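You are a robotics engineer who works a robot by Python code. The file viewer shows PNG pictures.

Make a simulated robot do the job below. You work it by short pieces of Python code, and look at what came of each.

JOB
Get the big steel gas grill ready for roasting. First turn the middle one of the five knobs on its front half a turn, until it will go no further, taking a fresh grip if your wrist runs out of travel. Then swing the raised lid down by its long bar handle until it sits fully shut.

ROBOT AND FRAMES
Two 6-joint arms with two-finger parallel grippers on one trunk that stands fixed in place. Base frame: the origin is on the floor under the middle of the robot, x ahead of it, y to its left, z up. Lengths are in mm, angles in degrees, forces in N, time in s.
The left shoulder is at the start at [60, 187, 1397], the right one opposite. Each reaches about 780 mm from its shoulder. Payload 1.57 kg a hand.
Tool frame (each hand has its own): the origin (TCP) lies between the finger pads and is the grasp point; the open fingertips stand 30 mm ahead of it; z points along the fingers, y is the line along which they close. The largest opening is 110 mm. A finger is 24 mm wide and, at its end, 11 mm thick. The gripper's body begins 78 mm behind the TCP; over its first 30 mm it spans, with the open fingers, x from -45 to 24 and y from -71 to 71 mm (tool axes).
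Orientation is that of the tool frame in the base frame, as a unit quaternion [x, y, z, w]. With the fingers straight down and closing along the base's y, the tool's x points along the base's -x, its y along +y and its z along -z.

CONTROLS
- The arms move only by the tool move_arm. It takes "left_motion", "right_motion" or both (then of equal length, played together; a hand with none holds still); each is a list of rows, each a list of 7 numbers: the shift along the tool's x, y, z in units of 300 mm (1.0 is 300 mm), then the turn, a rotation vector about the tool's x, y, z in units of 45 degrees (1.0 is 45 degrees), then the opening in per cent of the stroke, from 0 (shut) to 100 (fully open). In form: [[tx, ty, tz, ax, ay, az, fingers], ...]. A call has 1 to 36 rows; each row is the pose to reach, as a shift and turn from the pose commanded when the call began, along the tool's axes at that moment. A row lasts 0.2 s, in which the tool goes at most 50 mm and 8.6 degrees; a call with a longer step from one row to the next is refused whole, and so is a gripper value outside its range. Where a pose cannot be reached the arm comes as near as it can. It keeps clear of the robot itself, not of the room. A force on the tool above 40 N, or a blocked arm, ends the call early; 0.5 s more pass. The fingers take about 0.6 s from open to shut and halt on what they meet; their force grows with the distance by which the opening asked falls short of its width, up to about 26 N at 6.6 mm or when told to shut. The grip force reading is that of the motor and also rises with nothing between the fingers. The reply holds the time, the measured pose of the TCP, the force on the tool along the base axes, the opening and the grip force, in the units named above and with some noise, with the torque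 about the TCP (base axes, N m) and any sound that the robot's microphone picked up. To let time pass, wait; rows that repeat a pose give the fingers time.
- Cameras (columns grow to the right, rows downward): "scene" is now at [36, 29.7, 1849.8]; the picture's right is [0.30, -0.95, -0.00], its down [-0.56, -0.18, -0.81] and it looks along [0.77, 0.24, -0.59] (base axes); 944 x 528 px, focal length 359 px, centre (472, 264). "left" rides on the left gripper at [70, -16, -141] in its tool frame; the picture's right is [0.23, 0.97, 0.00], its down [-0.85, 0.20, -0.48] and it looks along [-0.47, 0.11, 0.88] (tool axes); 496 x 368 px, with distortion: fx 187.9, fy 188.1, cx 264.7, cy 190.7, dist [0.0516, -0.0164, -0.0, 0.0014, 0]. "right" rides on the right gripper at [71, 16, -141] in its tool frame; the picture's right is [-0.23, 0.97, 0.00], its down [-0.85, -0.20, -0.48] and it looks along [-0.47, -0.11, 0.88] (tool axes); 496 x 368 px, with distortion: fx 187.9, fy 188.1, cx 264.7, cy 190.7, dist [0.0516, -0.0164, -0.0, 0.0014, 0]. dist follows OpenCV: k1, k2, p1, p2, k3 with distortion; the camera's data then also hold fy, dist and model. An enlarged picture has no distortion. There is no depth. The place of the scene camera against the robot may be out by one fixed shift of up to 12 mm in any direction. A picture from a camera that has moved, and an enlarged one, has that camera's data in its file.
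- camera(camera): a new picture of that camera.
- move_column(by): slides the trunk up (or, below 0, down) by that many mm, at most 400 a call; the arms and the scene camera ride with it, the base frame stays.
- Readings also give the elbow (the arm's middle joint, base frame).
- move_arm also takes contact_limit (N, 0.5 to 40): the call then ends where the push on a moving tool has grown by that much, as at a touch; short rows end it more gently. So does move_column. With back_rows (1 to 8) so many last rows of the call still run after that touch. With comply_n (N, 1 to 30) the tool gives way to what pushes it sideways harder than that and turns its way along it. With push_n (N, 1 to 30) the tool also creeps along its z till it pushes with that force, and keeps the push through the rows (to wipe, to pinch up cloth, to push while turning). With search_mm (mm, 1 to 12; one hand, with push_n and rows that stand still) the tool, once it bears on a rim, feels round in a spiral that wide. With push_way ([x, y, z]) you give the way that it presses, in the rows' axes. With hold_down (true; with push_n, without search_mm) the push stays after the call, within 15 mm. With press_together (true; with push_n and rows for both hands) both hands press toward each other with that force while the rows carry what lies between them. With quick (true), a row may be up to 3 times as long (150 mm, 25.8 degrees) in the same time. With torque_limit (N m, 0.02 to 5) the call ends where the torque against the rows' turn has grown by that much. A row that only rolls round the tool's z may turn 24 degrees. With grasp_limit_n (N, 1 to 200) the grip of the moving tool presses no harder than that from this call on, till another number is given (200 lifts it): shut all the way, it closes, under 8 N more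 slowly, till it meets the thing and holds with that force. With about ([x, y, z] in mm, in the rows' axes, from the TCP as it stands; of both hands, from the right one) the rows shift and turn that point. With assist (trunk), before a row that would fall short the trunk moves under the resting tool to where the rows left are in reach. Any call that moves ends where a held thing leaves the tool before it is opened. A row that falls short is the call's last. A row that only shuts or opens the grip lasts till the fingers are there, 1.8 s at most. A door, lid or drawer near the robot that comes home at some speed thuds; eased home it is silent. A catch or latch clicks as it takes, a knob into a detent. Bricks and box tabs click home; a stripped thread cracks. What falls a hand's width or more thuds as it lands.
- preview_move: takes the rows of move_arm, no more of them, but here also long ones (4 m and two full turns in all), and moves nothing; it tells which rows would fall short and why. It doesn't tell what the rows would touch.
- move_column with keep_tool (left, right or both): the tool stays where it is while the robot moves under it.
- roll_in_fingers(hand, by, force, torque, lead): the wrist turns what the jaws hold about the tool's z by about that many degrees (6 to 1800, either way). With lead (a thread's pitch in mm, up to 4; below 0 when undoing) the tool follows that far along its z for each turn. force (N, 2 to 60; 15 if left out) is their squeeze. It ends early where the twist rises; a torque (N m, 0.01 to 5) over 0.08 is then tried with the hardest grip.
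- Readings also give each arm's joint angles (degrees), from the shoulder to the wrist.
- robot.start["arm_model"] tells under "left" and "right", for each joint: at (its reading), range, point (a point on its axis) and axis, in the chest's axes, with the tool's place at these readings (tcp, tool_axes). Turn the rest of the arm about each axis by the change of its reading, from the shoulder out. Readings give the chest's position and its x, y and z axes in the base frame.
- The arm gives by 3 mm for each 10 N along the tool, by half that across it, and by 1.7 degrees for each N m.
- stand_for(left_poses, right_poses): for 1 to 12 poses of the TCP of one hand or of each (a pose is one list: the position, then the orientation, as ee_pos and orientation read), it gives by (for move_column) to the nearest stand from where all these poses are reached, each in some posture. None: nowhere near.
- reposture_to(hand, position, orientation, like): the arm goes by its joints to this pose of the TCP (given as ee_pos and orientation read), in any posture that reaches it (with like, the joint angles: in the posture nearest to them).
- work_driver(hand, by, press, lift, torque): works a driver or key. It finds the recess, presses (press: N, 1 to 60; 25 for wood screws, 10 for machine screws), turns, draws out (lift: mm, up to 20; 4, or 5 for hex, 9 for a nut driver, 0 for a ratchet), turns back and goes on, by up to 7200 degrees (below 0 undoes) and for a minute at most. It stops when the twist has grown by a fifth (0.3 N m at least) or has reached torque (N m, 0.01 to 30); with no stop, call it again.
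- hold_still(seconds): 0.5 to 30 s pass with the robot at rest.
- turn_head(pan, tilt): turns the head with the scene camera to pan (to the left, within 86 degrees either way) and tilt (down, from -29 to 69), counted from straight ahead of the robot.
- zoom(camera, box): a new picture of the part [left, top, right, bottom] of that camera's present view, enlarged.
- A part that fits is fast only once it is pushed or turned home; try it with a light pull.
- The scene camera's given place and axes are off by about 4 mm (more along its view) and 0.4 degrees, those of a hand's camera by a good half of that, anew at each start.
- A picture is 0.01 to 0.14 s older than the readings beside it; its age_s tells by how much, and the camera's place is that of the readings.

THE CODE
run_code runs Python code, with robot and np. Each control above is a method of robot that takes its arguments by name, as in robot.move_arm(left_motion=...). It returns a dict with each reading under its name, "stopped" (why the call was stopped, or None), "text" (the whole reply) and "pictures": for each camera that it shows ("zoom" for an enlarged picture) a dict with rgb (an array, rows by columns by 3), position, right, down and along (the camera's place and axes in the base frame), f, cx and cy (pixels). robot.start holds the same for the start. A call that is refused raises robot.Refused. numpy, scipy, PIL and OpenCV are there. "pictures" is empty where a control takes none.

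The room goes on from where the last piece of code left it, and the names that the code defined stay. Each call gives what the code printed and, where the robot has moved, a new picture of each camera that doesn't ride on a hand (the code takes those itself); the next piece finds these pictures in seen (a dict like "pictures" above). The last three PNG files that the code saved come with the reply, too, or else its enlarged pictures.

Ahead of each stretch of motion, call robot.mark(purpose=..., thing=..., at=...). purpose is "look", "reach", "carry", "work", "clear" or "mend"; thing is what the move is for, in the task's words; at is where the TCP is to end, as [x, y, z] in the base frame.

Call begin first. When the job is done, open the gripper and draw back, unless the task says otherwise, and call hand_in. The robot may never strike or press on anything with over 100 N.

Request:
begin()

```text
The code runs in /workdir/runs/start0.
time_s: 0.0
left_ee_pos: [389.0, 187.9, 1451.6]
left_orientation: [0.001, 1.0, 0.001, -0.002]
left_contact_force: [0.6, 0.0, -0.5]
left_torque: [-0.01, -0.01, -0.02]
left_gripper_width: 110.0
left_gripper_force: 0.0
left_joint angles: [0.0, 8.3, 0.0, 84.5, 0.0, 87.2, 0.0]
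left_elbow: [132.8, 185.5, 1678.7]
right_ee_pos: [490.6, -188.3, 1296.0]
right_orientation: [0.001, 1.0, 0.001, 0.0]
right_contact_force: [-0.3, 0.4, -0.2]
right_torque: [-0.04, 0.01, 0.01]
right_gripper_width: 110.1
right_gripper_force: 0.1
right_joint angles: [0.0, 33.9, 0.0, 81.2, 0.0, 64.9, 0.0]
right_elbow: [244.9, -185.8, 1615.7]
trunk travel left (down, up): [-925.0, 65.0]
chest position: [2.0, 0.7, 1396.8]
chest axes: [[1.0, 0.0, -0.0013], [0.0, 1.0, 0.0], [0.0013, 0.0, 1.0]]
head pan, tilt: [17.6, 36.1]
at 0 s; pictures: scene
```

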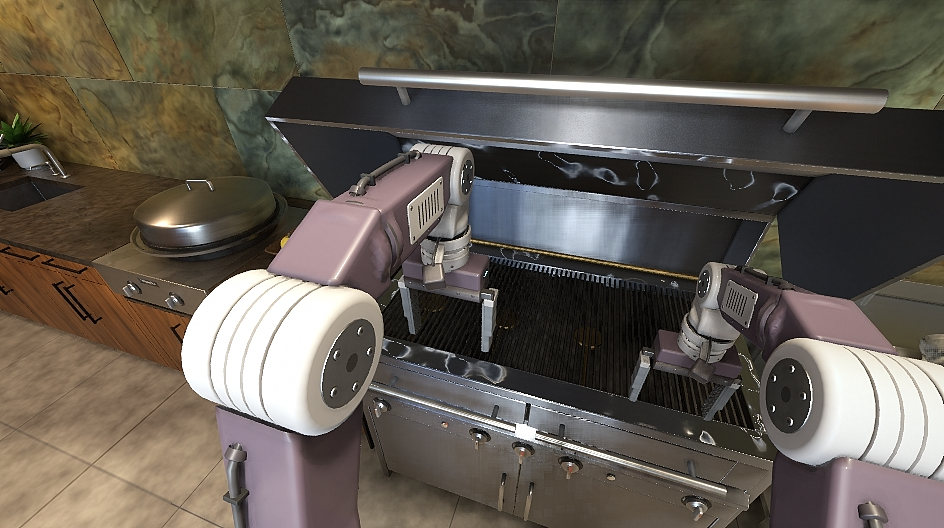

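```python
import json
from PIL import Image
s=robot.start
print({k:v for k,v in s.items() if k not in('pictures','text','arm_model')})
print(s['arm_model'])
p=s['pictures']['scene']; print({k:v for k,v in p.items() if k!='rgb'})
z=robot.zoom(camera='scene',box=[440,390,640,510])
Image.fromarray(z['pictures']['zoom']['rgb']).save('z1.png')
print({k:v for k,v in z['pictures']['zoom'].items() if k!='rgb'})
l=robot.camera(camera='left'); r=robot.camera(camera='right')
Image.fromarray(l['pictures']['left']['rgb']).resize((992,736),Image.LANCZOS).save('l.png')
Image.fromarray(r['pictures']['right']['rgb']).resize((992,736),Image.LANCZOS).save('r.png')
print({k:v for k,v in l['pictures']['left'].items() if k!='rgb'})
print({k:v for k,v in r['pictures']['right'].items() if k!='rgb'})
```

```text
{'stopped': None, 'time_s': 0.0, 'left_ee_pos': [389.0, 187.9, 1451.6], 'left_orientation': [0.001, 1.0, 0.001, -0.002], 'left_contact_force': [0.6, 0.0, -0.5], 'left_torque': [-0.01, -0.01, -0.02], 'left_gripper_width': 110.0, 'left_gripper_force': 0.0, 'left_joint angles': [0.0, 8.3, 0.0, 84.5, 0.0, 87.2, 0.0], 'left_elbow': [132.8, 185.5, 1678.7], 'right_ee_pos': [490.6, -188.3, 1296.0], 'right_orientation': [0.001, 1.0, 0.001, 0.0], 'right_contact_force': [-0.3, 0.4, -0.2], 'right_torque': [-0.04, 0.01, 0.01], 'right_gripper_width': 110.1, 'right_gripper_force': 0.1, 'right_joint angles': [0.0, 33.9, 0.0, 81.2, 0.0, 64.9, 0.0], 'right_elbow': [244.9, -185.8, 1615.7], 'trunk travel left (down, up)': [-925.0, 65.0], 'chest position': [2.0, 0.7, 1396.8], 'chest axes': [[1.0, 0.0, -0.0013], [0.0, 1.0, 0.0], [0.0013, 0.0, 1.0]], 'head pan, tilt': [17.6, 36.1]}
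{'left': {'at': [-0.01, 8.32, 0.0, 84.47, -0.02, 87.19, 0.04], 'range': [[-129.0, 129.0], [-18.0, 155.0], [0.0, 0.0], [2.0, 147.0], [-164.0, 164.0], [-55.0, 115.0], [-172.0, 172.0]], 'point': [[58.3, 187.3, -99.6], [58.2, 187.3, 0.4], [70.5, 187.3, 85.2], [132.2, 187.3, 278.4], [214.1, 187.3, 307.9], [384.8, 187.3, 299.8], [384.9, 187.3, 229.8]], 'axis': [[-0.0013, 0.0, 1.0], [0.0002, 1.0, 0.0], [0.0, 0.0, 0.0], [0.0002, 1.0, 0.0], [-0.9989, 0.0002, 0.0474], [0.0002, 1.0, 0.0004], [-0.0017, -0.0004, 1.0]], 'slides': [False, False, False, False, False, False, False], 'tcp': [385.2, 187.4, 56.8], 'tool_axes': [[-1.0, -0.0005, -0.0017], [-0.0005, 1.0, 0.0004], [0.0017, 0.0004, -1.0]]}, 'right': {'at': [0.0, 33.87, 0.0, 81.24, 0.0, 64.87, 0.0], 'range': [[-129.0, 129.0], [-18.0, 155.0], [0.0, 0.0], [2.0, 147.0], [-164.0, 164.0], [-55.0, 115.0], [-172.0, 172.0]], 'point': [[58.3, -187.4, -99.6], [58.2, -187.4, 0.4], [105.8, -187.4, 71.6], [244.8, -187.4, 219.2], [331.8, -187.4, 215.5], [486.7, -187.4, 143.1], [486.8, -187.4, 73.1]], 'axis': [[0.0013, 0.0, -1.0], [0.0, 1.0, 0.0], [0.0, 0.0, 0.0], [0.0, 1.0, 0.0], [0.906, 0.0, -0.4232], [0.0, 1.0, 0.0], [0.0016, 0.0, -1.0]], 'slides': [False, False, False, False, False, False, False], 'tcp': [487.1, -187.4, -99.9], 'tool_axes': [[-1.0, 0.0, -0.0016], [0.0, 1.0, 0.0], [0.0016, 0.0, -1.0]]}}
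{'position': array([  36. ,   29.7, 1849.8]), 'right': array([ 3.017e-01, -9.534e-01, -4.000e-04]), 'down': array([-0.5634, -0.178 , -0.8068]), 'along': array([ 0.7692,  0.2436, -0.5908]), 'f': 359.0, 'cx': 472.0, 'cy': 264.0, 'age_s': 0.041}
{'position': array([  36. ,   29.7, 1849.8]), 'right': array([ 3.017e-01, -9.534e-01, -4.000e-04]), 'down': array([-0.5634, -0.178 , -0.8068]), 'along': array([ 0.7692,  0.2436, -0.5908]), 'f': 1579.8, 'cx': 172.8, 'cy': -554.4, 'age_s': 0.041}
{'position': array([ 318.9,  169.1, 1592.9]), 'right': array([-0.2277,  0.9737,  0.0013]), 'down': array([0.8557, 0.1993, 0.4776]), 'along': array([ 0.4647,  0.1099, -0.8786]), 'f': 187.9, 'cx': 264.7, 'cy': 190.7, 'fy': 188.1, 'dist': array([ 0.0516, -0.0164, -0.    ,  0.0014,  0.    ]), 'model': 'radial', 'age_s': 0.025}
{'position': array([ 420.1, -169.9, 1435. ]), 'right': array([ 2.266e-01,  9.741e-01, -1.000e-04]), 'down': array([ 0.8559, -0.199 ,  0.4774]), 'along': array([ 0.4649, -0.1083, -0.8787]), 'f': 187.9, 'cx': 264.7, 'cy': 190.7, 'fy': 188.1, 'dist': array([ 0.0516, -0.0164, -0.    ,  0.0014,  0.    ]), 'model': 'radial', 'age_s': 0.031}
at 0 s; pictures: z1.png, l.png, r.png
```

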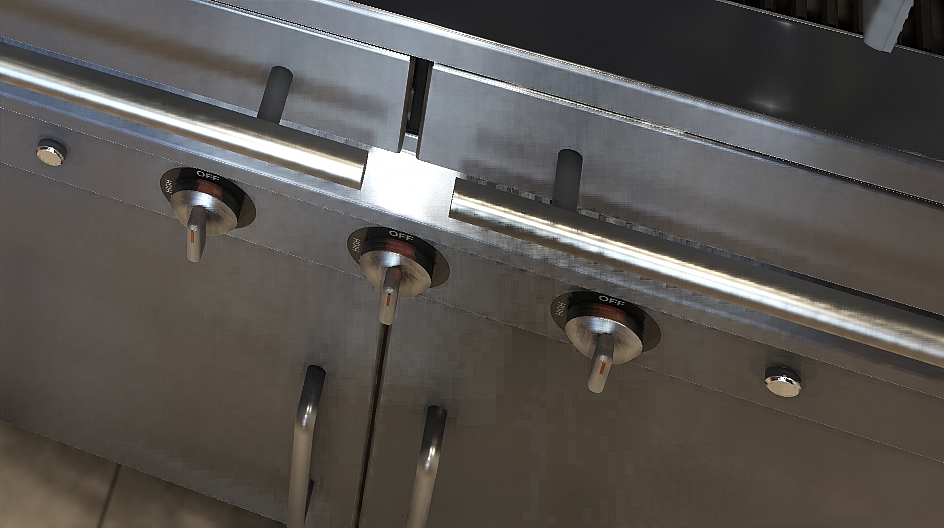

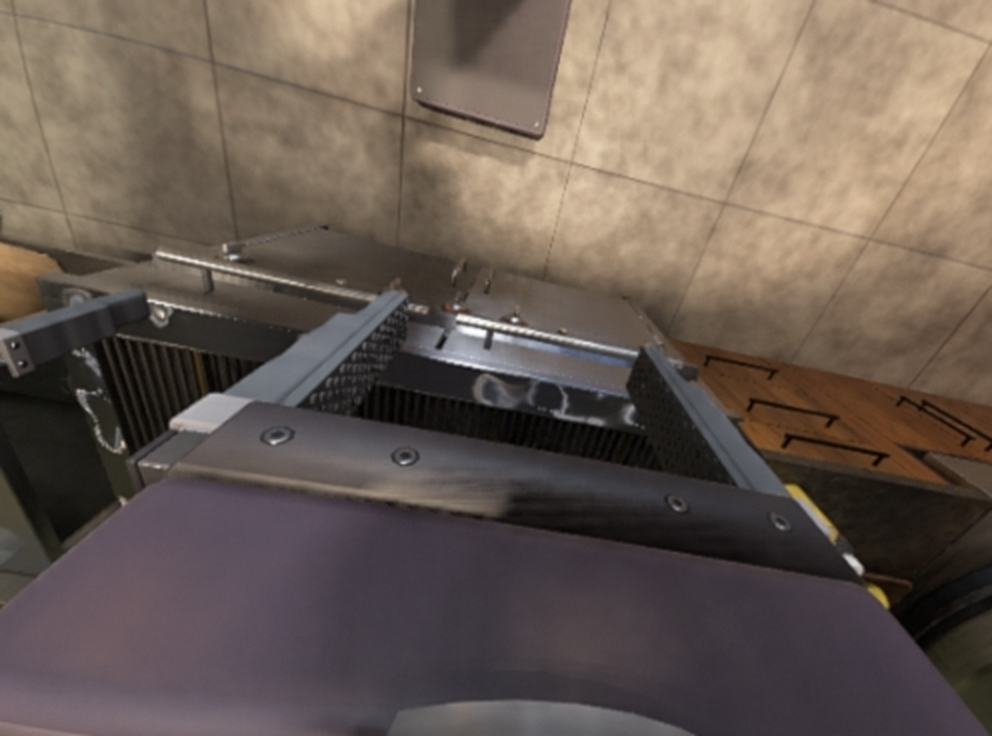

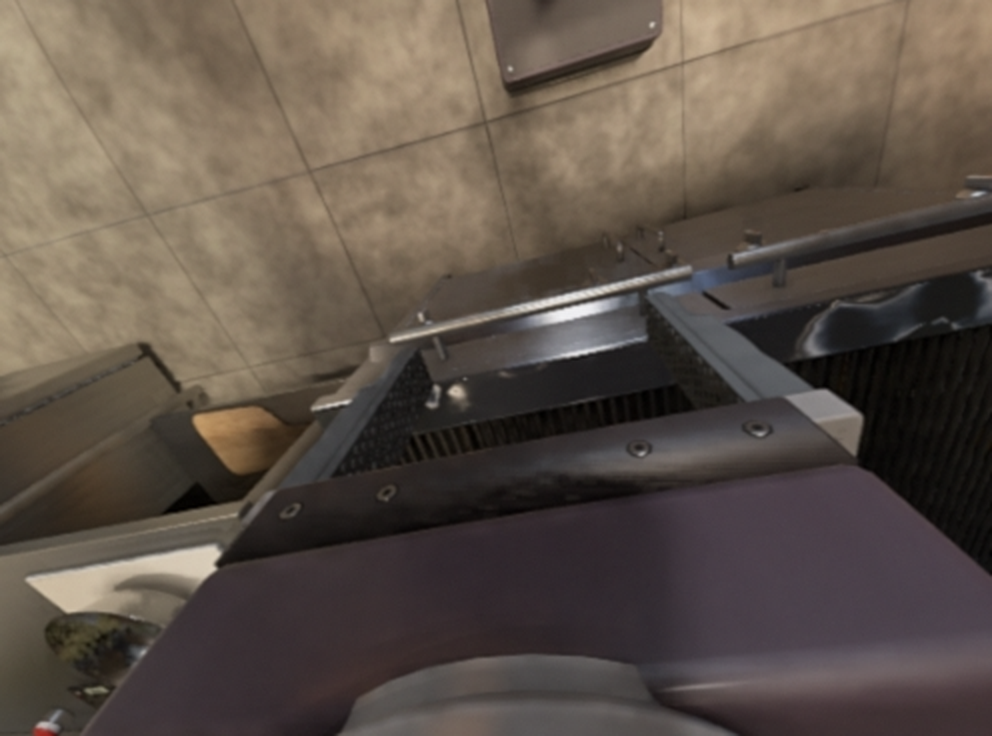

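```python
import cv2
from scipy.spatial.transform import Rotation as Rot
P={}
def zm(name,cam,box):
    z=robot.zoom(camera=cam,box=box)['pictures']['zoom']
    P[name]=z
    Image.fromarray(z['rgb']).save(name+'.png')
    print(name,z['rgb'].shape,z['f'],z['cx'],z['cy'])
    return z
def ray(p,u,v):
    if 'dist' in p and p.get('dist') is not None and np.any(p['dist']):
        K=np.array([[p['f'],0,p['cx']],[0,p.get('fy',p['f']),p['cy']],[0,0,1.]])
        x,y=cv2.undistortPoints(np.array([[[u,v]]],float),K,np.array(p['dist'],float))[0,0]
    else:
        x=(u-p['cx'])/p['f']; y=(v-p['cy'])/p['f']
    d=np.array(p['along'])+x*np.array(p['right'])+y*np.array(p['down'])
    return np.array(p['position'],float),d/np.linalg.norm(d)
def tri(*obs):
    A=np.zeros((3,3));b=np.zeros(3);rs=[]
    for p,u,v in obs:
        o,d=ray(p,u,v);M=np.eye(3)-np.outer(d,d);A+=M;b+=M@o;rs.append((o,d))
    X=np.linalg.solve(A,b)
    return X,[float(np.linalg.norm(np.cross(X-o,d))) for o,d in rs]
def proj(p,X):
    d=np.array(X,float)-p['position']
    x=d@p['right']/(d@p['along']);y=d@p['down']/(d@p['along'])
    if 'dist' in p and p.get('dist') is not None and np.any(p['dist']):
        k1,k2,p1,p2,k3=p['dist'];r2=x*x+y*y;k=1+k1*r2+k2*r2*r2+k3*r2**3
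        x,y=x*k+2*p1*x*y+p2*(r2+2*x*x),y*k+p1*(r2+2*y*y)+2*p2*x*y
    return np.array([p['cx']+p['f']*x,p['cy']+p.get('fy',p['f'])*y])
P['s0']=s['pictures']['scene'];P['l0']=l['pictures']['left'];P['r0']=r['pictures']['right']
zm('zs','scene',[470,415,590,485])
zm('zl','left',[185,115,285,190])
zm('zr','right',[285,95,405,185])
```

```text
zs (528, 944, 3) 2708.2 34.5 -1139.0
zl (369, 496, 3) 933.1 393.9 372.1
zr (369, 496, 3) 779.8 -77.4 391.8
at 0 s; pictures: zs.png, zl.png, zr.png
```

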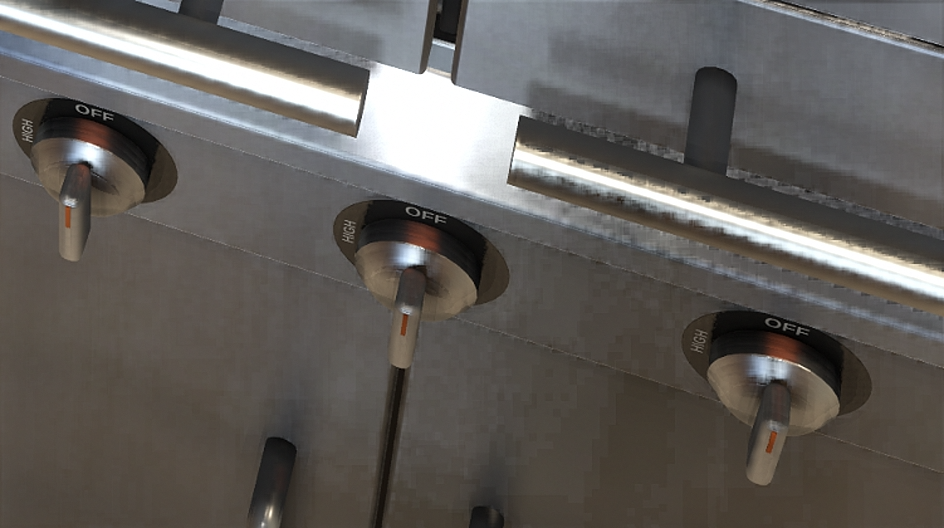

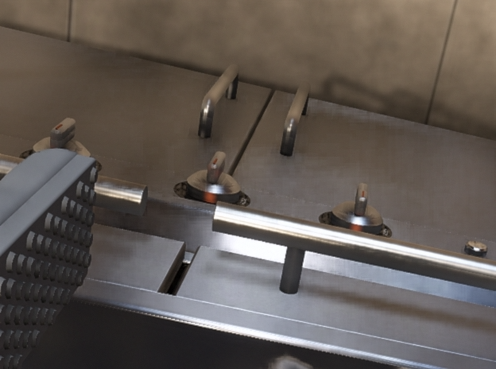

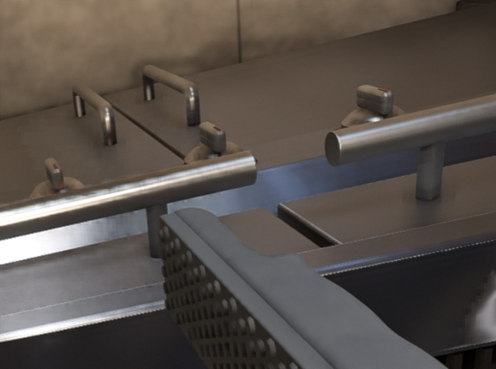

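```python
zm('zl2','left',[213,135,243,160])
zm('zr2','right',[320,112,356,140])
zm('zs2','scene',[505,435,545,468])
for n in ['zl2','zr2']:
    Image.fromarray(P[n]['rgb']).resize((992,738),Image.LANCZOS).save(n+'.png')
```

```text
zl2 (369, 496, 3) 2789.6 790.3 822.4
zr2 (369, 496, 3) 2497.7 -711.6 1031.5
zs2 (528, 944, 3) 5744.7 -376.0 -2736.0
at 0 s; pictures: zs2.png, zl2.png, zr2.png
```

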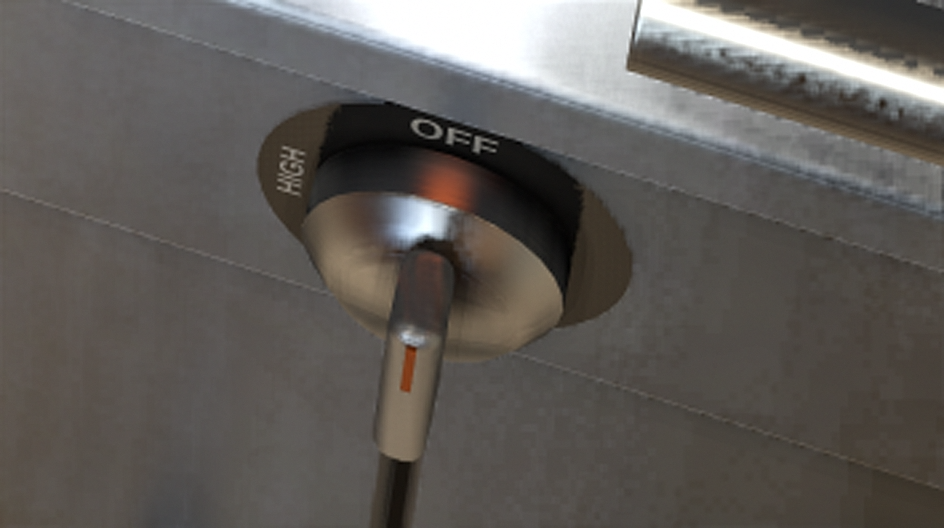

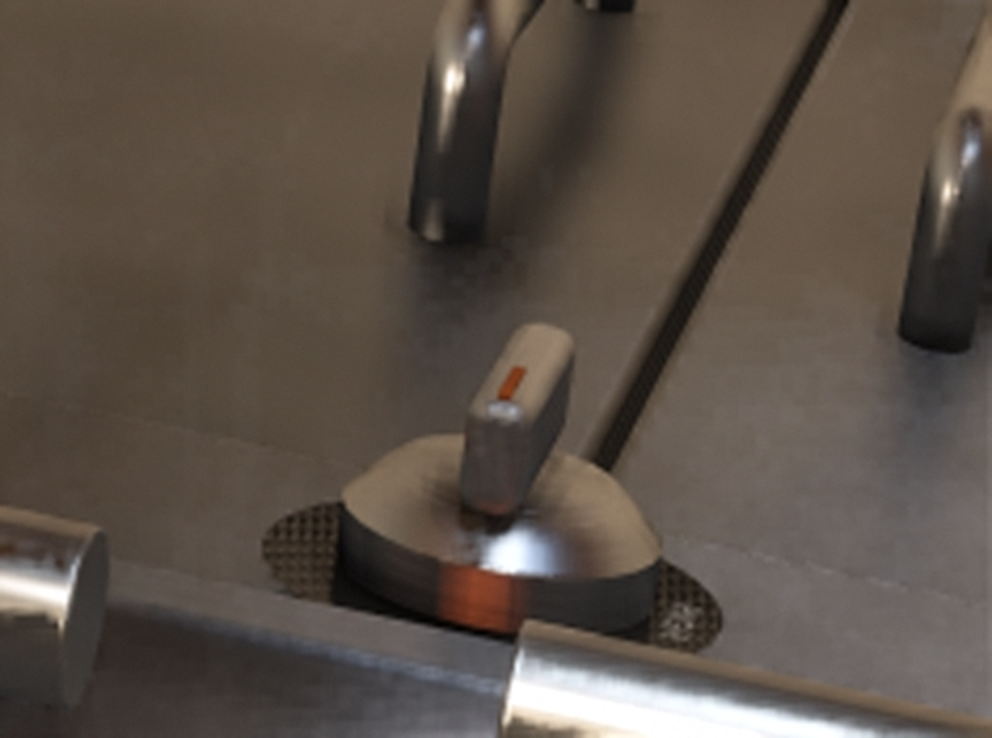

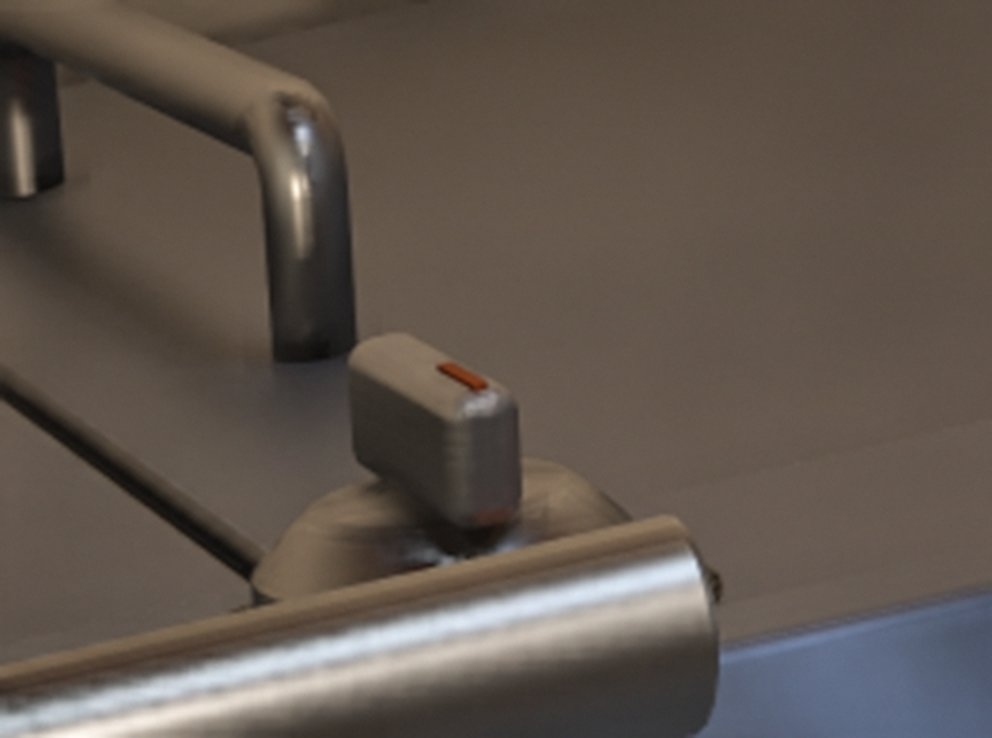

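```python
np.set_printoptions(precision=1,suppress=True,linewidth=150)
S,L,R_=P['zs2'],P['zl2'],P['zr2']
print('mark centre',tri((S,408.5,369),(L,512/2,384/2),(R_,462/2,376/2)))
print(' hands only',tri((L,512/2,384/2),(R_,462/2,376/2)))
print('mark top',tri((S,411,347),(L,505/2,399/2),(R_,481/2,387/2)))
print('mark bot',tri((S,406,391),(L,519/2,369/2),(R_,443/2,365/2)))
print('blade bottom front',tri((S,399,455),(L,547/2,328/2),(R_,380/2,339/2)))
print('blade top front',tri((S,413,338),(L,501/2,412/2),(R_,488/2,402/2)))
print('blade top back',tri((S,429,254),(L,493/2,510/2),(R_,490/2,522/2)))
S,L,R_=P['zs'],P['zl'],P['zr']
print('left knob mark',tri((S,68,216),(L,361,194),(R_,384,92)))
print('right knob mark',tri((S,772,441),(L,66,128),(R_,55,168)))
print('rail L end',tri((S,363,102),(L,215,217),(R_,333,148)))
print('rail R end',tri((S,515,150),(L,144,200),(R_,254,168)))
print('rail L post base',tri((P['z1'] if 'z1' in P else z['pictures']['zoom'],281,76),(L,289,287),(R_,428,194)))
```

```text
mark centre (array([601.9,  55.8, 705.2]), [7.155583670025602, 3.884753277973954, 3.53877944349862])
 hands only (array([603.3,  59.6, 703.7]), [0.5834689672638924, 0.5834689672639823])
mark top (array([602.2,  55.9, 713. ]), [7.061554150413355, 3.9196319929226564, 3.408190385801396])
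mark bot (array([601.7,  55.6, 697.3]), [7.242548076432542, 3.85395120227942, 3.6565259722076475])
blade bottom front (array([602.8,  55.4, 669.1]), [7.652687177983586, 4.153953194545738, 3.808162549697798])
blade top front (array([603.7,  56. , 714.6]), [7.284674869282576, 3.7898792407831534, 3.763461643099035])
blade top back (array([621. ,  56.3, 712.6]), [7.295569584697152, 4.105733210122974, 3.5158388622333248])
left knob mark (array([602. , 199.7, 708.2]), [6.256088746708797, 3.7736072804969587, 3.6174720693625084])
right knob mark (array([607.3, -91.3, 691.6]), [9.785989314576002, 4.932685398175892, 5.158971205137669])
rail L end (array([592.9,  82.6, 874.1]), [5.79852143677124, 4.089450907167212, 1.8976755627947328])
rail R end (array([591.7,  26.1, 876.4]), [6.9311302218074475, 3.8494666098602437, 3.615538975457446])
rail L post base (array([641.3, 150.6, 872.7]), [6.067070833102681, 4.624798725424448, 1.7560456634887767])
at 0 s; pictures: none, as the robot has not moved
```

```python
S,L,R_=P['zs2'],P['zl2'],P['zr2']
for n,a,b in [('mark top',(505,399),(481,387)),('mark bot',(519,369),(443,365)),('bbf',(547,328),(380,339)),('btf',(501,412),(488,402)),('btb',(493,510),(490,522))]:
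    print(n,tri((L,a[0]/2,a[1]/2),(R_,b[0]/2,b[1]/2)))
S,L,R_=P['zs'],P['zl'],P['zr']
print('left knob mark',tri((L,361,194),(R_,384,92)))
print('right knob mark',tri((L,66,128),(R_,55,168)))
print('rail L end',tri((L,215,217),(R_,333,148)))
print('rail R end',tri((L,144,200),(R_,254,168)))
print('rail L post base',tri((L,289,287),(R_,428,194)))
zm('za','scene',[240,40,560,220]);zm('zb','scene',[640,50,944,230]);zm('zc','scene',[340,320,800,528])
```

```text
mark top (array([603.5,  59.7, 711.2]), [0.546682481755756, 0.5466824817559937])
mark bot (array([603. ,  59.4, 696.1]), [0.6157510752160341, 0.6157510752158823])
bbf (array([604.3,  59.5, 667.3]), [0.7083189677257564, 0.7083189677257062])
btf (array([605. ,  59.7, 713.8]), [0.6390543167912461, 0.6390543167908093])
btb (array([622.5,  60.3, 710.5]), [0.6799876099131771, 0.6799876099129394])
left knob mark (array([603.8, 203.7, 705.3]), [1.6663348500055803, 1.6663348500056487])
right knob mark (array([608.1, -86.4, 690.8]), [0.8438048966590448, 0.8438048966590217])
rail L end (array([594.3,  86.2, 870.9]), [0.4533533216164173, 0.4533533216160782])
rail R end (array([593. ,  29.9, 875. ]), [0.9935651282364687, 0.9935651282364526])
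rail L post base (array([643.4, 155.2, 868. ]), [0.45430028186838334, 0.4543002818682993])
za (528, 944, 3) 1053.2 683.2 657.1
zb (528, 944, 3) 1053.2 -440.5 627.7
zc (528, 944, 3) 736.8 270.9 -13.8
at 0 s; pictures: za.png, zb.png, zc.png
```

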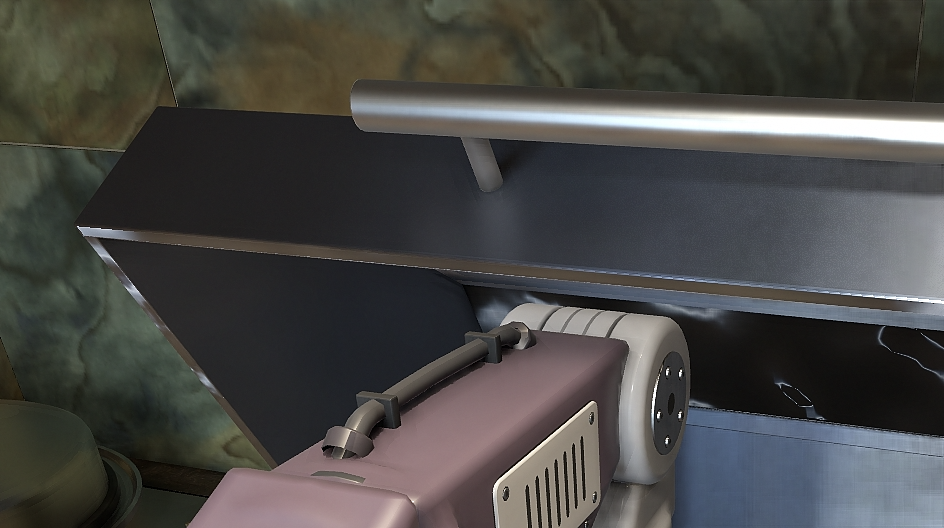

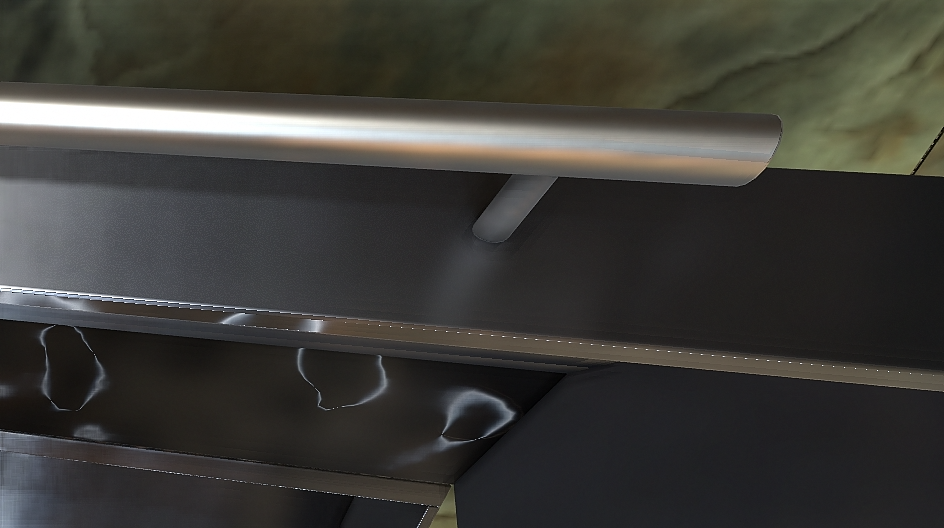

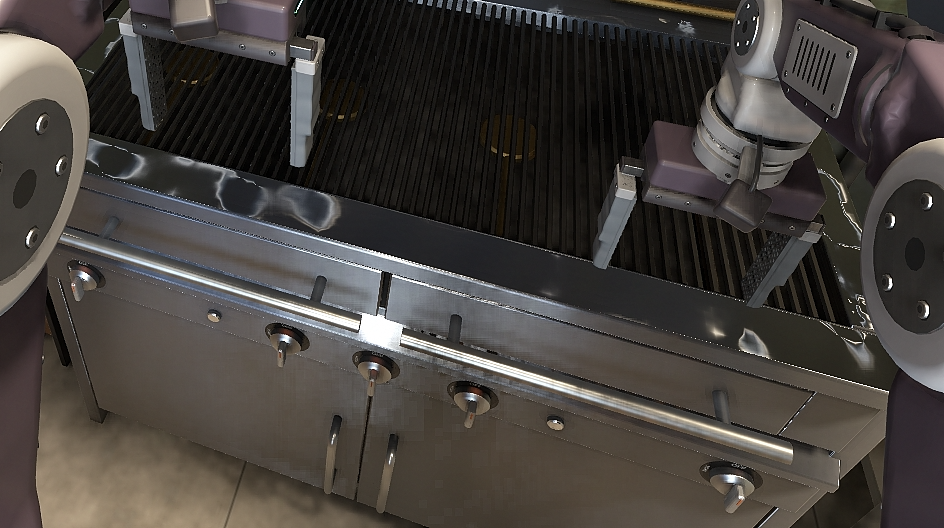

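```python
def hit(p,u,v,ax,val):
    o,d=ray(p,u,v);t=(val-o[ax])/d[ax];return o+t*d
C=P['zc']
print('rail ends at z=873',hit(C,62,238,2,873),hit(C,360,325,2,873),hit(C,402,336,2,873),hit(C,793,453,2,873))
print('knob tips z=704',hit(C,77,289,2,704),hit(C,281,352,2,704),hit(C,371,381,2,704),hit(C,470,413,2,704),hit(C,733,497,2,704))
print('top front edge',[hit(C,u,v,0,640) for u,v in [(90,173),(385,256),(888,391)]])
print('ledge corner',hit(C,838,459,0,620))
A=P['za'];B=P['zb']
# lid lines: direction from two lines that are parallel to the hinge
def plane(p1,a,p2,b):
    n=np.cross(ray(p1,*a)[1],ray(p2,*b)[1]);return n/np.linalg.norm(n)
n1=plane(A,(360,80),B,(775,114)); n2=plane(C,(62,238),C,(793,453)); n3=plane(A,(80,228),B,(940,374))
for a,b in((n1,n2),(n3,n2)):
    d=np.cross(a,b);d/=np.linalg.norm(d);print('dir',np.round(d,4).tolist())
for yl in (700,750,800):
    print(yl,'lid corner',hit(A,78,228,1,yl),'top corner',hit(A,157,106,1,yl),'side edge',hit(A,270,469,1,yl))
zm('zd','scene',[660,150,944,330]);zm('ze','scene',[440,120,800,320]);zm('zf','scene',[200,150,420,330])
```

```text
rail ends at z=873 [589.7 540.5 873. ] [591.1  76.9 873. ] [593.1  19.1 873. ] [ 590.8 -453.1  873. ]
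knob tips z=704 [605.3 553.2 704. ] [606.5 194.  704. ] [605.2  50.6 704. ] [603.7 -97.1 704. ] [ 601.6 -446.1  704. ]
top front edge [array([640. , 502.8, 980.1]), array([640. ,  60.2, 971.7]), array([ 640. , -523.7,  972.7])]
ledge corner [ 620.  -521.9  837.8]
dir [0.0033, 1.0, -0.0078]
dir [0.0032, 1.0, -0.0076]
700 lid corner [ 676.4  700.  1646.6] top corner [ 788.9  700.  1710.9] side edge [ 811.6  700.  1388.9]
750 lid corner [ 724.1  750.  1631.5] top corner [ 845.1  750.  1700.6] side edge [ 869.5  750.  1354.5]
800 lid corner [ 771.9  800.  1616.3] top corner [ 901.2  800.  1690.2] side edge [ 927.3  800.  1320.1]
zd (528, 944, 3) 1053.2 -440.5 334.4
ze (528, 944, 3) 941.5 83.9 379.4
zf (528, 944, 3) 1053.2 947.2 334.4
at 0 s; pictures: zd.png, ze.png, zf.png
```

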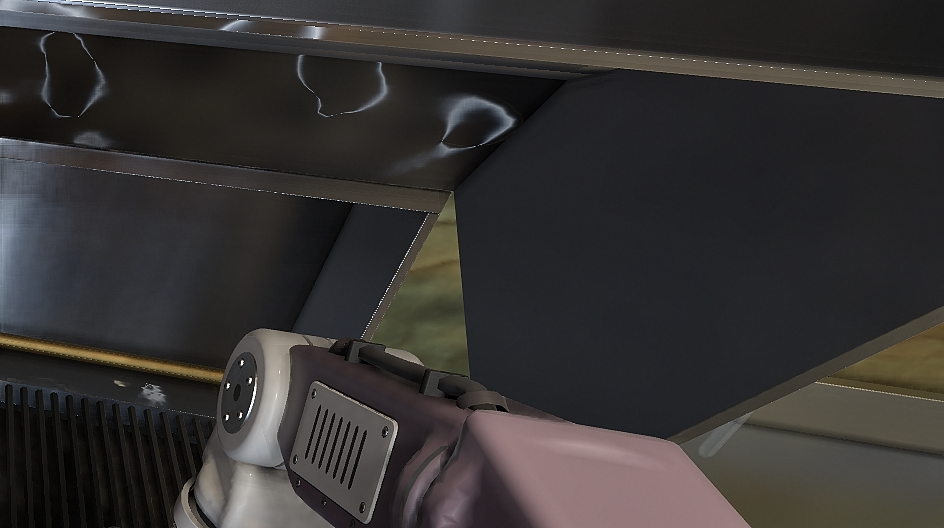

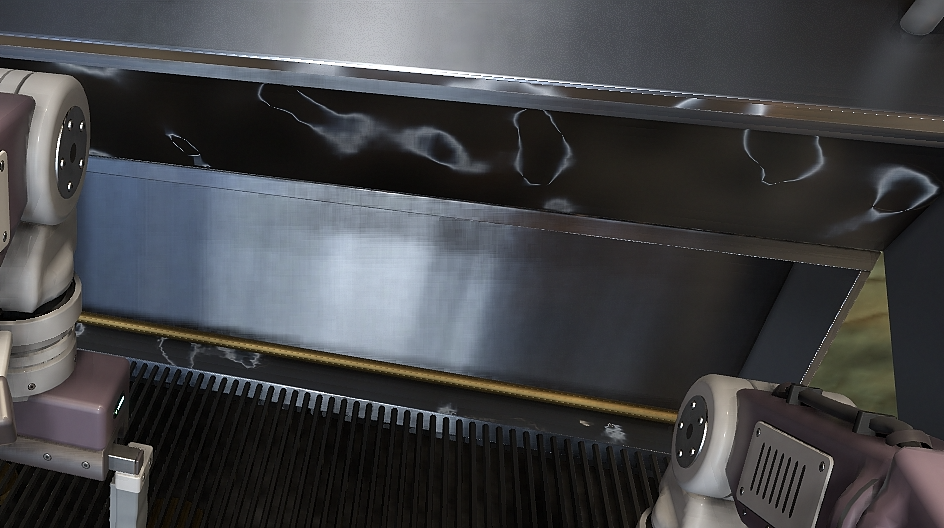

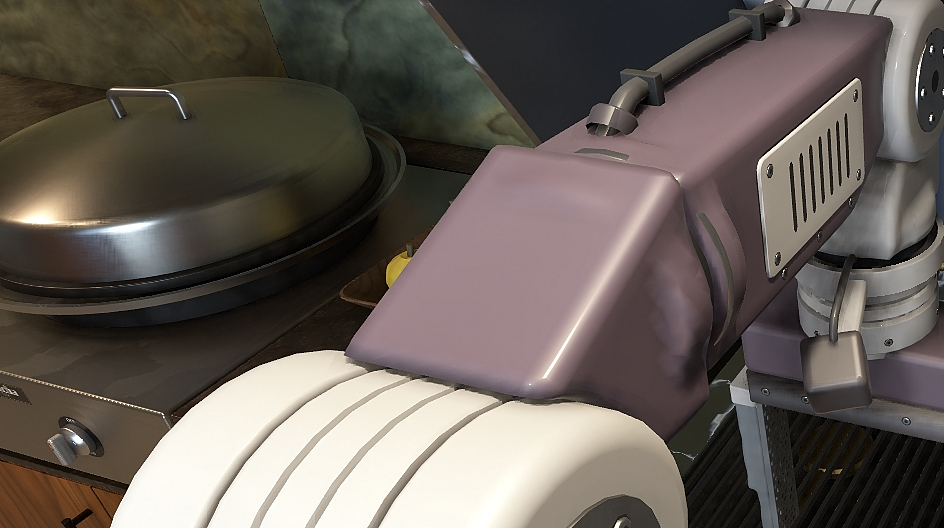

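```python
from scipy.optimize import least_squares
AM=robot.start['arm_model']
def fk(side,q,chest=np.array([2,0.7,1396.8]),full=False):
    m=AM[side];Rm=np.eye(3);t=np.zeros(3);pts=[]
    for i in range(7):
        a=np.array(m['axis'][i],float);p=np.array(m['point'][i],float)
        pts.append(Rm@p+t+chest)
        if np.linalg.norm(a)<.5: continue
        Ri=Rot.from_rotvec(a/np.linalg.norm(a)*np.radians(q[i]-m['at'][i])).as_matrix()
        t=t+Rm@(p-Ri@p);Rm=Rm@Ri
    pos=Rm@np.array(m['tcp'])+t+chest;Rt=Rm@np.array(m['tool_axes']).T
    return (pos,Rt,pts) if full else (pos,Rt)
IDX=[0,1,3,4,5,6]
def ik(side,pos,Rt,q0,cz):
    m=AM[side];lo=np.array([m['range'][i][0] for i in IDX]);hi=np.array([m['range'][i][1] for i in IDX])
    def ex(x):
        q=np.zeros(7);q[IDX]=x;return q
    def f(x):
        p,Rr=fk(side,ex(x),np.array([3.5,0.7,cz]))
        return np.r_[p-pos,200*Rot.from_matrix(Rr@Rt.T).as_rotvec()]
    r=least_squares(f,np.clip(np.array(q0,float)[IDX],lo+1e-3,hi-1e-3),bounds=(lo,hi))
    return ex(r.x),np.linalg.norm(r.fun)
def Rfront(roll,pitch=0,yaw=0):
    # tool z along +x; roll 0: tool x down (as pitched up from the start pose), y along +y
    R0=np.array([[0,0,-1],[0,1,0],[1,0,0.]]).T
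    return Rot.from_euler('z',yaw,degrees=True).as_matrix()@Rot.from_euler('y',pitch,degrees=True).as_matrix()@R0@Rot.from_euler('z',roll,degrees=True).as_matrix()
print(Rfront(0),np.linalg.det(Rfront(0)))
for side in('left','right'):
  for cz in(900,800,750,700,650,600,550,500):
    out=[]
    for q0 in([0,40,0,90,0,-30,0],[0,40,0,90,90,30,-90],[0,40,0,90,-90,30,90]):
        q,e=ik(side,np.array([592,59.5,690]),Rfront(0),q0,cz)
        out.append((np.round(q).astype(int).tolist(),round(e,1)))
    print(side,cz,out)
```

```text
[[ 0.  0.  1.]
 [ 0.  1.  0.]
 [-1.  0.  0.]] 1.0
left 900 [([-23, 58, 0, 106, 28, -55, -8], np.float64(79.8)), ([-4, 73, 0, 108, 164, 90, -172], np.float64(79.5)), ([-25, 75, 0, 103, -153, 88, 172], np.float64(27.0))]
left 800 [([-23, 42, 0, 117, 27, -55, -10], np.float64(58.2)), ([-4, 52, 0, 121, 164, 81, -172], np.float64(76.9)), ([-25, 54, 0, 117, -152, 81, 172], np.float64(16.5))]
left 750 [([-23, 35, 0, 119, 27, -55, -11], np.float64(44.6)), ([-4, 42, 0, 124, 164, 74, -172], np.float64(74.7)), ([-25, 45, 0, 121, -153, 77, 172], np.float64(7.8))]
left 700 [([-23, 29, 0, 121, 27, -55, -13], np.float64(29.7)), ([-5, 32, 0, 125, 164, 66, -172], np.float64(72.2)), ([-24, 36, 0, 123, -154, 71, 171], np.float64(0.0))]
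left 650 [([-23, 24, 0, 121, 28, -55, -16], np.float64(13.8)), ([-23, 24, 0, 121, 28, -55, -16], np.float64(13.8)), ([-24, 27, 0, 123, -153, 63, 167], np.float64(0.0))]
left 600 [([-24, 19, 0, 120, 31, -54, -19], np.float64(0.0)), ([-24, 19, 0, 120, 31, -54, -19], np.float64(0.0)), ([-24, 19, 0, 120, -149, 54, 161], np.float64(0.0))]
left 550 [([-24, 13, 0, 115, 36, -45, -27], np.float64(0.0)), ([-24, 13, 0, 115, 36, -45, -27], np.float64(0.0)), ([-24, 13, 0, 115, -144, 45, 153], np.float64(0.0))]
left 500 [([-24, 9, 0, 109, 44, -36, -38], np.float64(0.0)), ([-24, 9, 0, 109, 44, -36, -38], np.float64(0.0)), ([-24, 9, 0, 109, -136, 36, 142], np.float64(0.0))]
right 900 [([-38, 67, 0, 89, 46, -55, -18], np.float64(64.1)), ([-15, 74, 0, 99, 164, 81, -172], np.float64(114.8)), ([-41, 78, 0, 88, -139, 80, 171], np.float64(0.0))]
right 800 [([-38, 51, 0, 100, 45, -55, -21], np.float64(48.4)), ([-38, 51, 0, 100, 45, -55, -21], np.float64(48.4)), ([-41, 60, 0, 101, -138, 75, 167], np.float64(0.0))]
right 750 [([-39, 44, 0, 103, 46, -55, -23], np.float64(37.9)), ([-15, 44, 0, 114, 164, 65, -172], np.float64(111.4)), ([-41, 51, 0, 104, -137, 71, 163], np.float64(0.0))]
right 700 [([-39, 38, 0, 105, 47, -55, -26], np.float64(26.3)), ([-39, 38, 0, 105, 47, -55, -26], np.float64(26.3)), ([-41, 43, 0, 106, -135, 67, 158], np.float64(0.0))]
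right 650 [([-40, 33, 0, 105, 49, -55, -31], np.float64(13.9)), ([-40, 33, 0, 105, 49, -55, -31], np.float64(13.9)), ([-41, 36, 0, 105, -132, 61, 152], np.float64(0.0))]
right 600 [([-40, 29, 0, 103, 52, -55, -36], np.float64(1.3)), ([-40, 29, 0, 103, 52, -55, -36], np.float64(1.3)), ([-41, 29, 0, 103, -128, 56, 144], np.float64(0.0))]
right 550 [([-41, 24, 0, 98, 58, -50, -46], np.float64(0.0)), ([-41, 24, 0, 98, 58, -50, -46], np.float64(0.0)), ([-41, 24, 0, 98, -122, 50, 134], np.float64(0.0))]
right 500 [([-41, 21, 0, 92, 66, -45, -58], np.float64(0.0)), ([-41, 21, 0, 92, 66, -45, -58], np.float64(0.0)), ([-41, 21, 0, 92, -114, 45, 122], np.float64(0.0))]
at 0 s; pictures: none, as the robot has not moved
```

```python
for cz in(560,540,520,500):
    for x in(520,550,592):
        q,e=ik('left',np.array([x,59.5,690]),Rfront(0),[0,40,0,90,0,-30,0],cz)
        print(cz,x,np.round(q).astype(int).tolist(),round(e,1))
q_=[0,0,0,1]
for roll in (0,-90,-180):
    print(np.round(Rot.from_matrix(Rfront(roll)).as_quat(),4).tolist())
print(robot.stand_for(left_poses=[[540,59.5,690]+Rot.from_matrix(Rfront(0)).as_quat().tolist()]+[[592,59.5,690]+Rot.from_matrix(Rfront(a)).as_quat().tolist() for a in(0,-90,-180,-190)])['text'])
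```

```text
560 520 [-31, 3, 0, 132, 40, -53, -27] 0.0
560 550 [-28, 8, 0, 126, 37, -50, -26] 0.0
560 592 [-24, 14, 0, 117, 34, -46, -25] 0.0
540 520 [-31, 1, 0, 129, 43, -49, -31] 0.0
540 550 [-28, 6, 0, 123, 40, -46, -30] 0.0
540 592 [-24, 12, 0, 114, 37, -43, -29] 0.0
520 520 [-31, -1, 0, 127, 46, -45, -36] 0.0
520 550 [-28, 3, 0, 121, 43, -43, -34] 0.0
520 592 [-24, 10, 0, 112, 40, -39, -33] 0.0
500 520 [-31, -3, 0, 124, 50, -42, -41] 0.0
500 550 [-28, 2, 0, 118, 47, -40, -39] 0.0
500 592 [-24, 9, 0, 109, 44, -36, -38] 0.0
[0.0, 0.7071, 0.0, 0.7071]
[-0.5, 0.5, -0.5, 0.5]
[0.7071, -0.0, 0.7071, -0.0]
by: -700.0
at 0 s; pictures: scene
```

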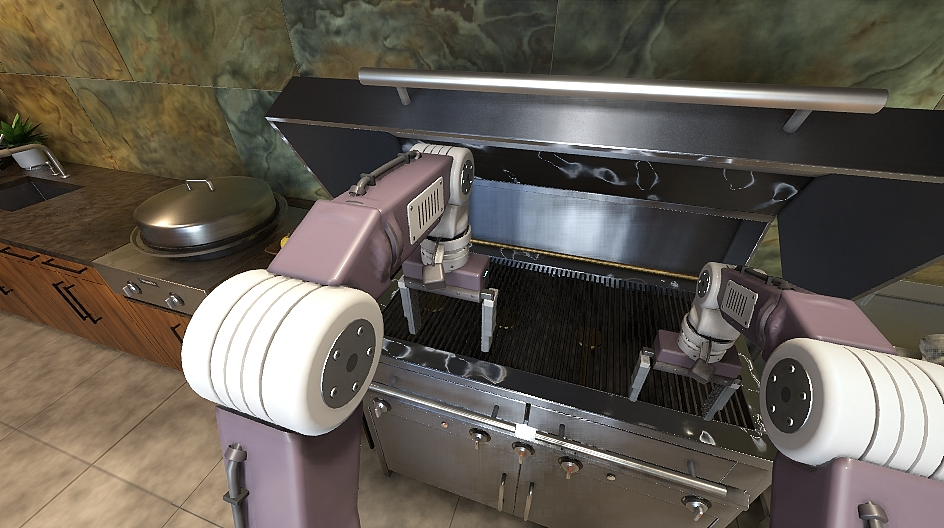

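```python
def zq(cam,box): return robot.zoom(camera=cam,box=box)['pictures']['zoom']
boxes={'hl':[340,50,440,115],'hr':[770,75,900,145],'lc':[250,65,350,130],'hg':[730,180,830,250],'rc':[860,130,944,200]}
T0={k:zq('scene',b) for k,b in boxes.items()}
robot.mark(purpose='reach',thing='middle knob of the grill',at=[592,60,690])
def show(r):
    print('stopped',r['stopped'],'t',r['time_s'],'chest',r.get('chest position'))
    for sd in('left','right'):
        print(sd,r[sd+'_ee_pos'],r[sd+'_orientation'],'F',r[sd+'_contact_force'],'T',r[sd+'_torque'],'w',r[sd+'_gripper_width'],r[sd+'_gripper_force'],'q',r[sd+'_joint angles'])
res=robot.move_column(by=-70);show(res)
P['s1']=robot.camera(camera='scene')['pictures']['scene']
print(P['s1']['position'],P['s1']['along'].tolist())
b1={'hl':[330,10,430,75],'hr':[795,20,925,90],'lc':[240,25,340,90],'hg':[740,160,840,230]}
T1={k:zq('scene',b) for k,b in b1.items()}
for k in('hl','hr','lc'):
    Image.fromarray(np.vstack([T0[k]['rgb'],T1[k]['rgb']])).save('p_'+k+'.png')
```

```text
stopped None t 1.4 chest [1.4, -0.2, 1326.9]
left [387.9, 187.2, 1383.1] [0.001, 1.0, 0.001, -0.002] F [-0.7, -0.2, -0.5] T [0.02, 0.03, 0.0] w 110.0 0.1 q [-0.1, 8.3, 0.0, 84.5, 0.0, 87.2, 0.1]
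right [490.8, -189.3, 1226.3] [0.001, 1.0, 0.001, 0.0] F [0.1, 0.9, -0.3] T [0.02, 0.02, 0.0] w 110.1 0.0 q [0.0, 33.9, 0.0, 81.0, 0.0, 65.1, 0.0]
[  35.6   29.6 1780. ] [0.7692, 0.2437, -0.5907]
at 1 s; pictures: scene, p_hl.png, p_hr.png, p_lc.png
```

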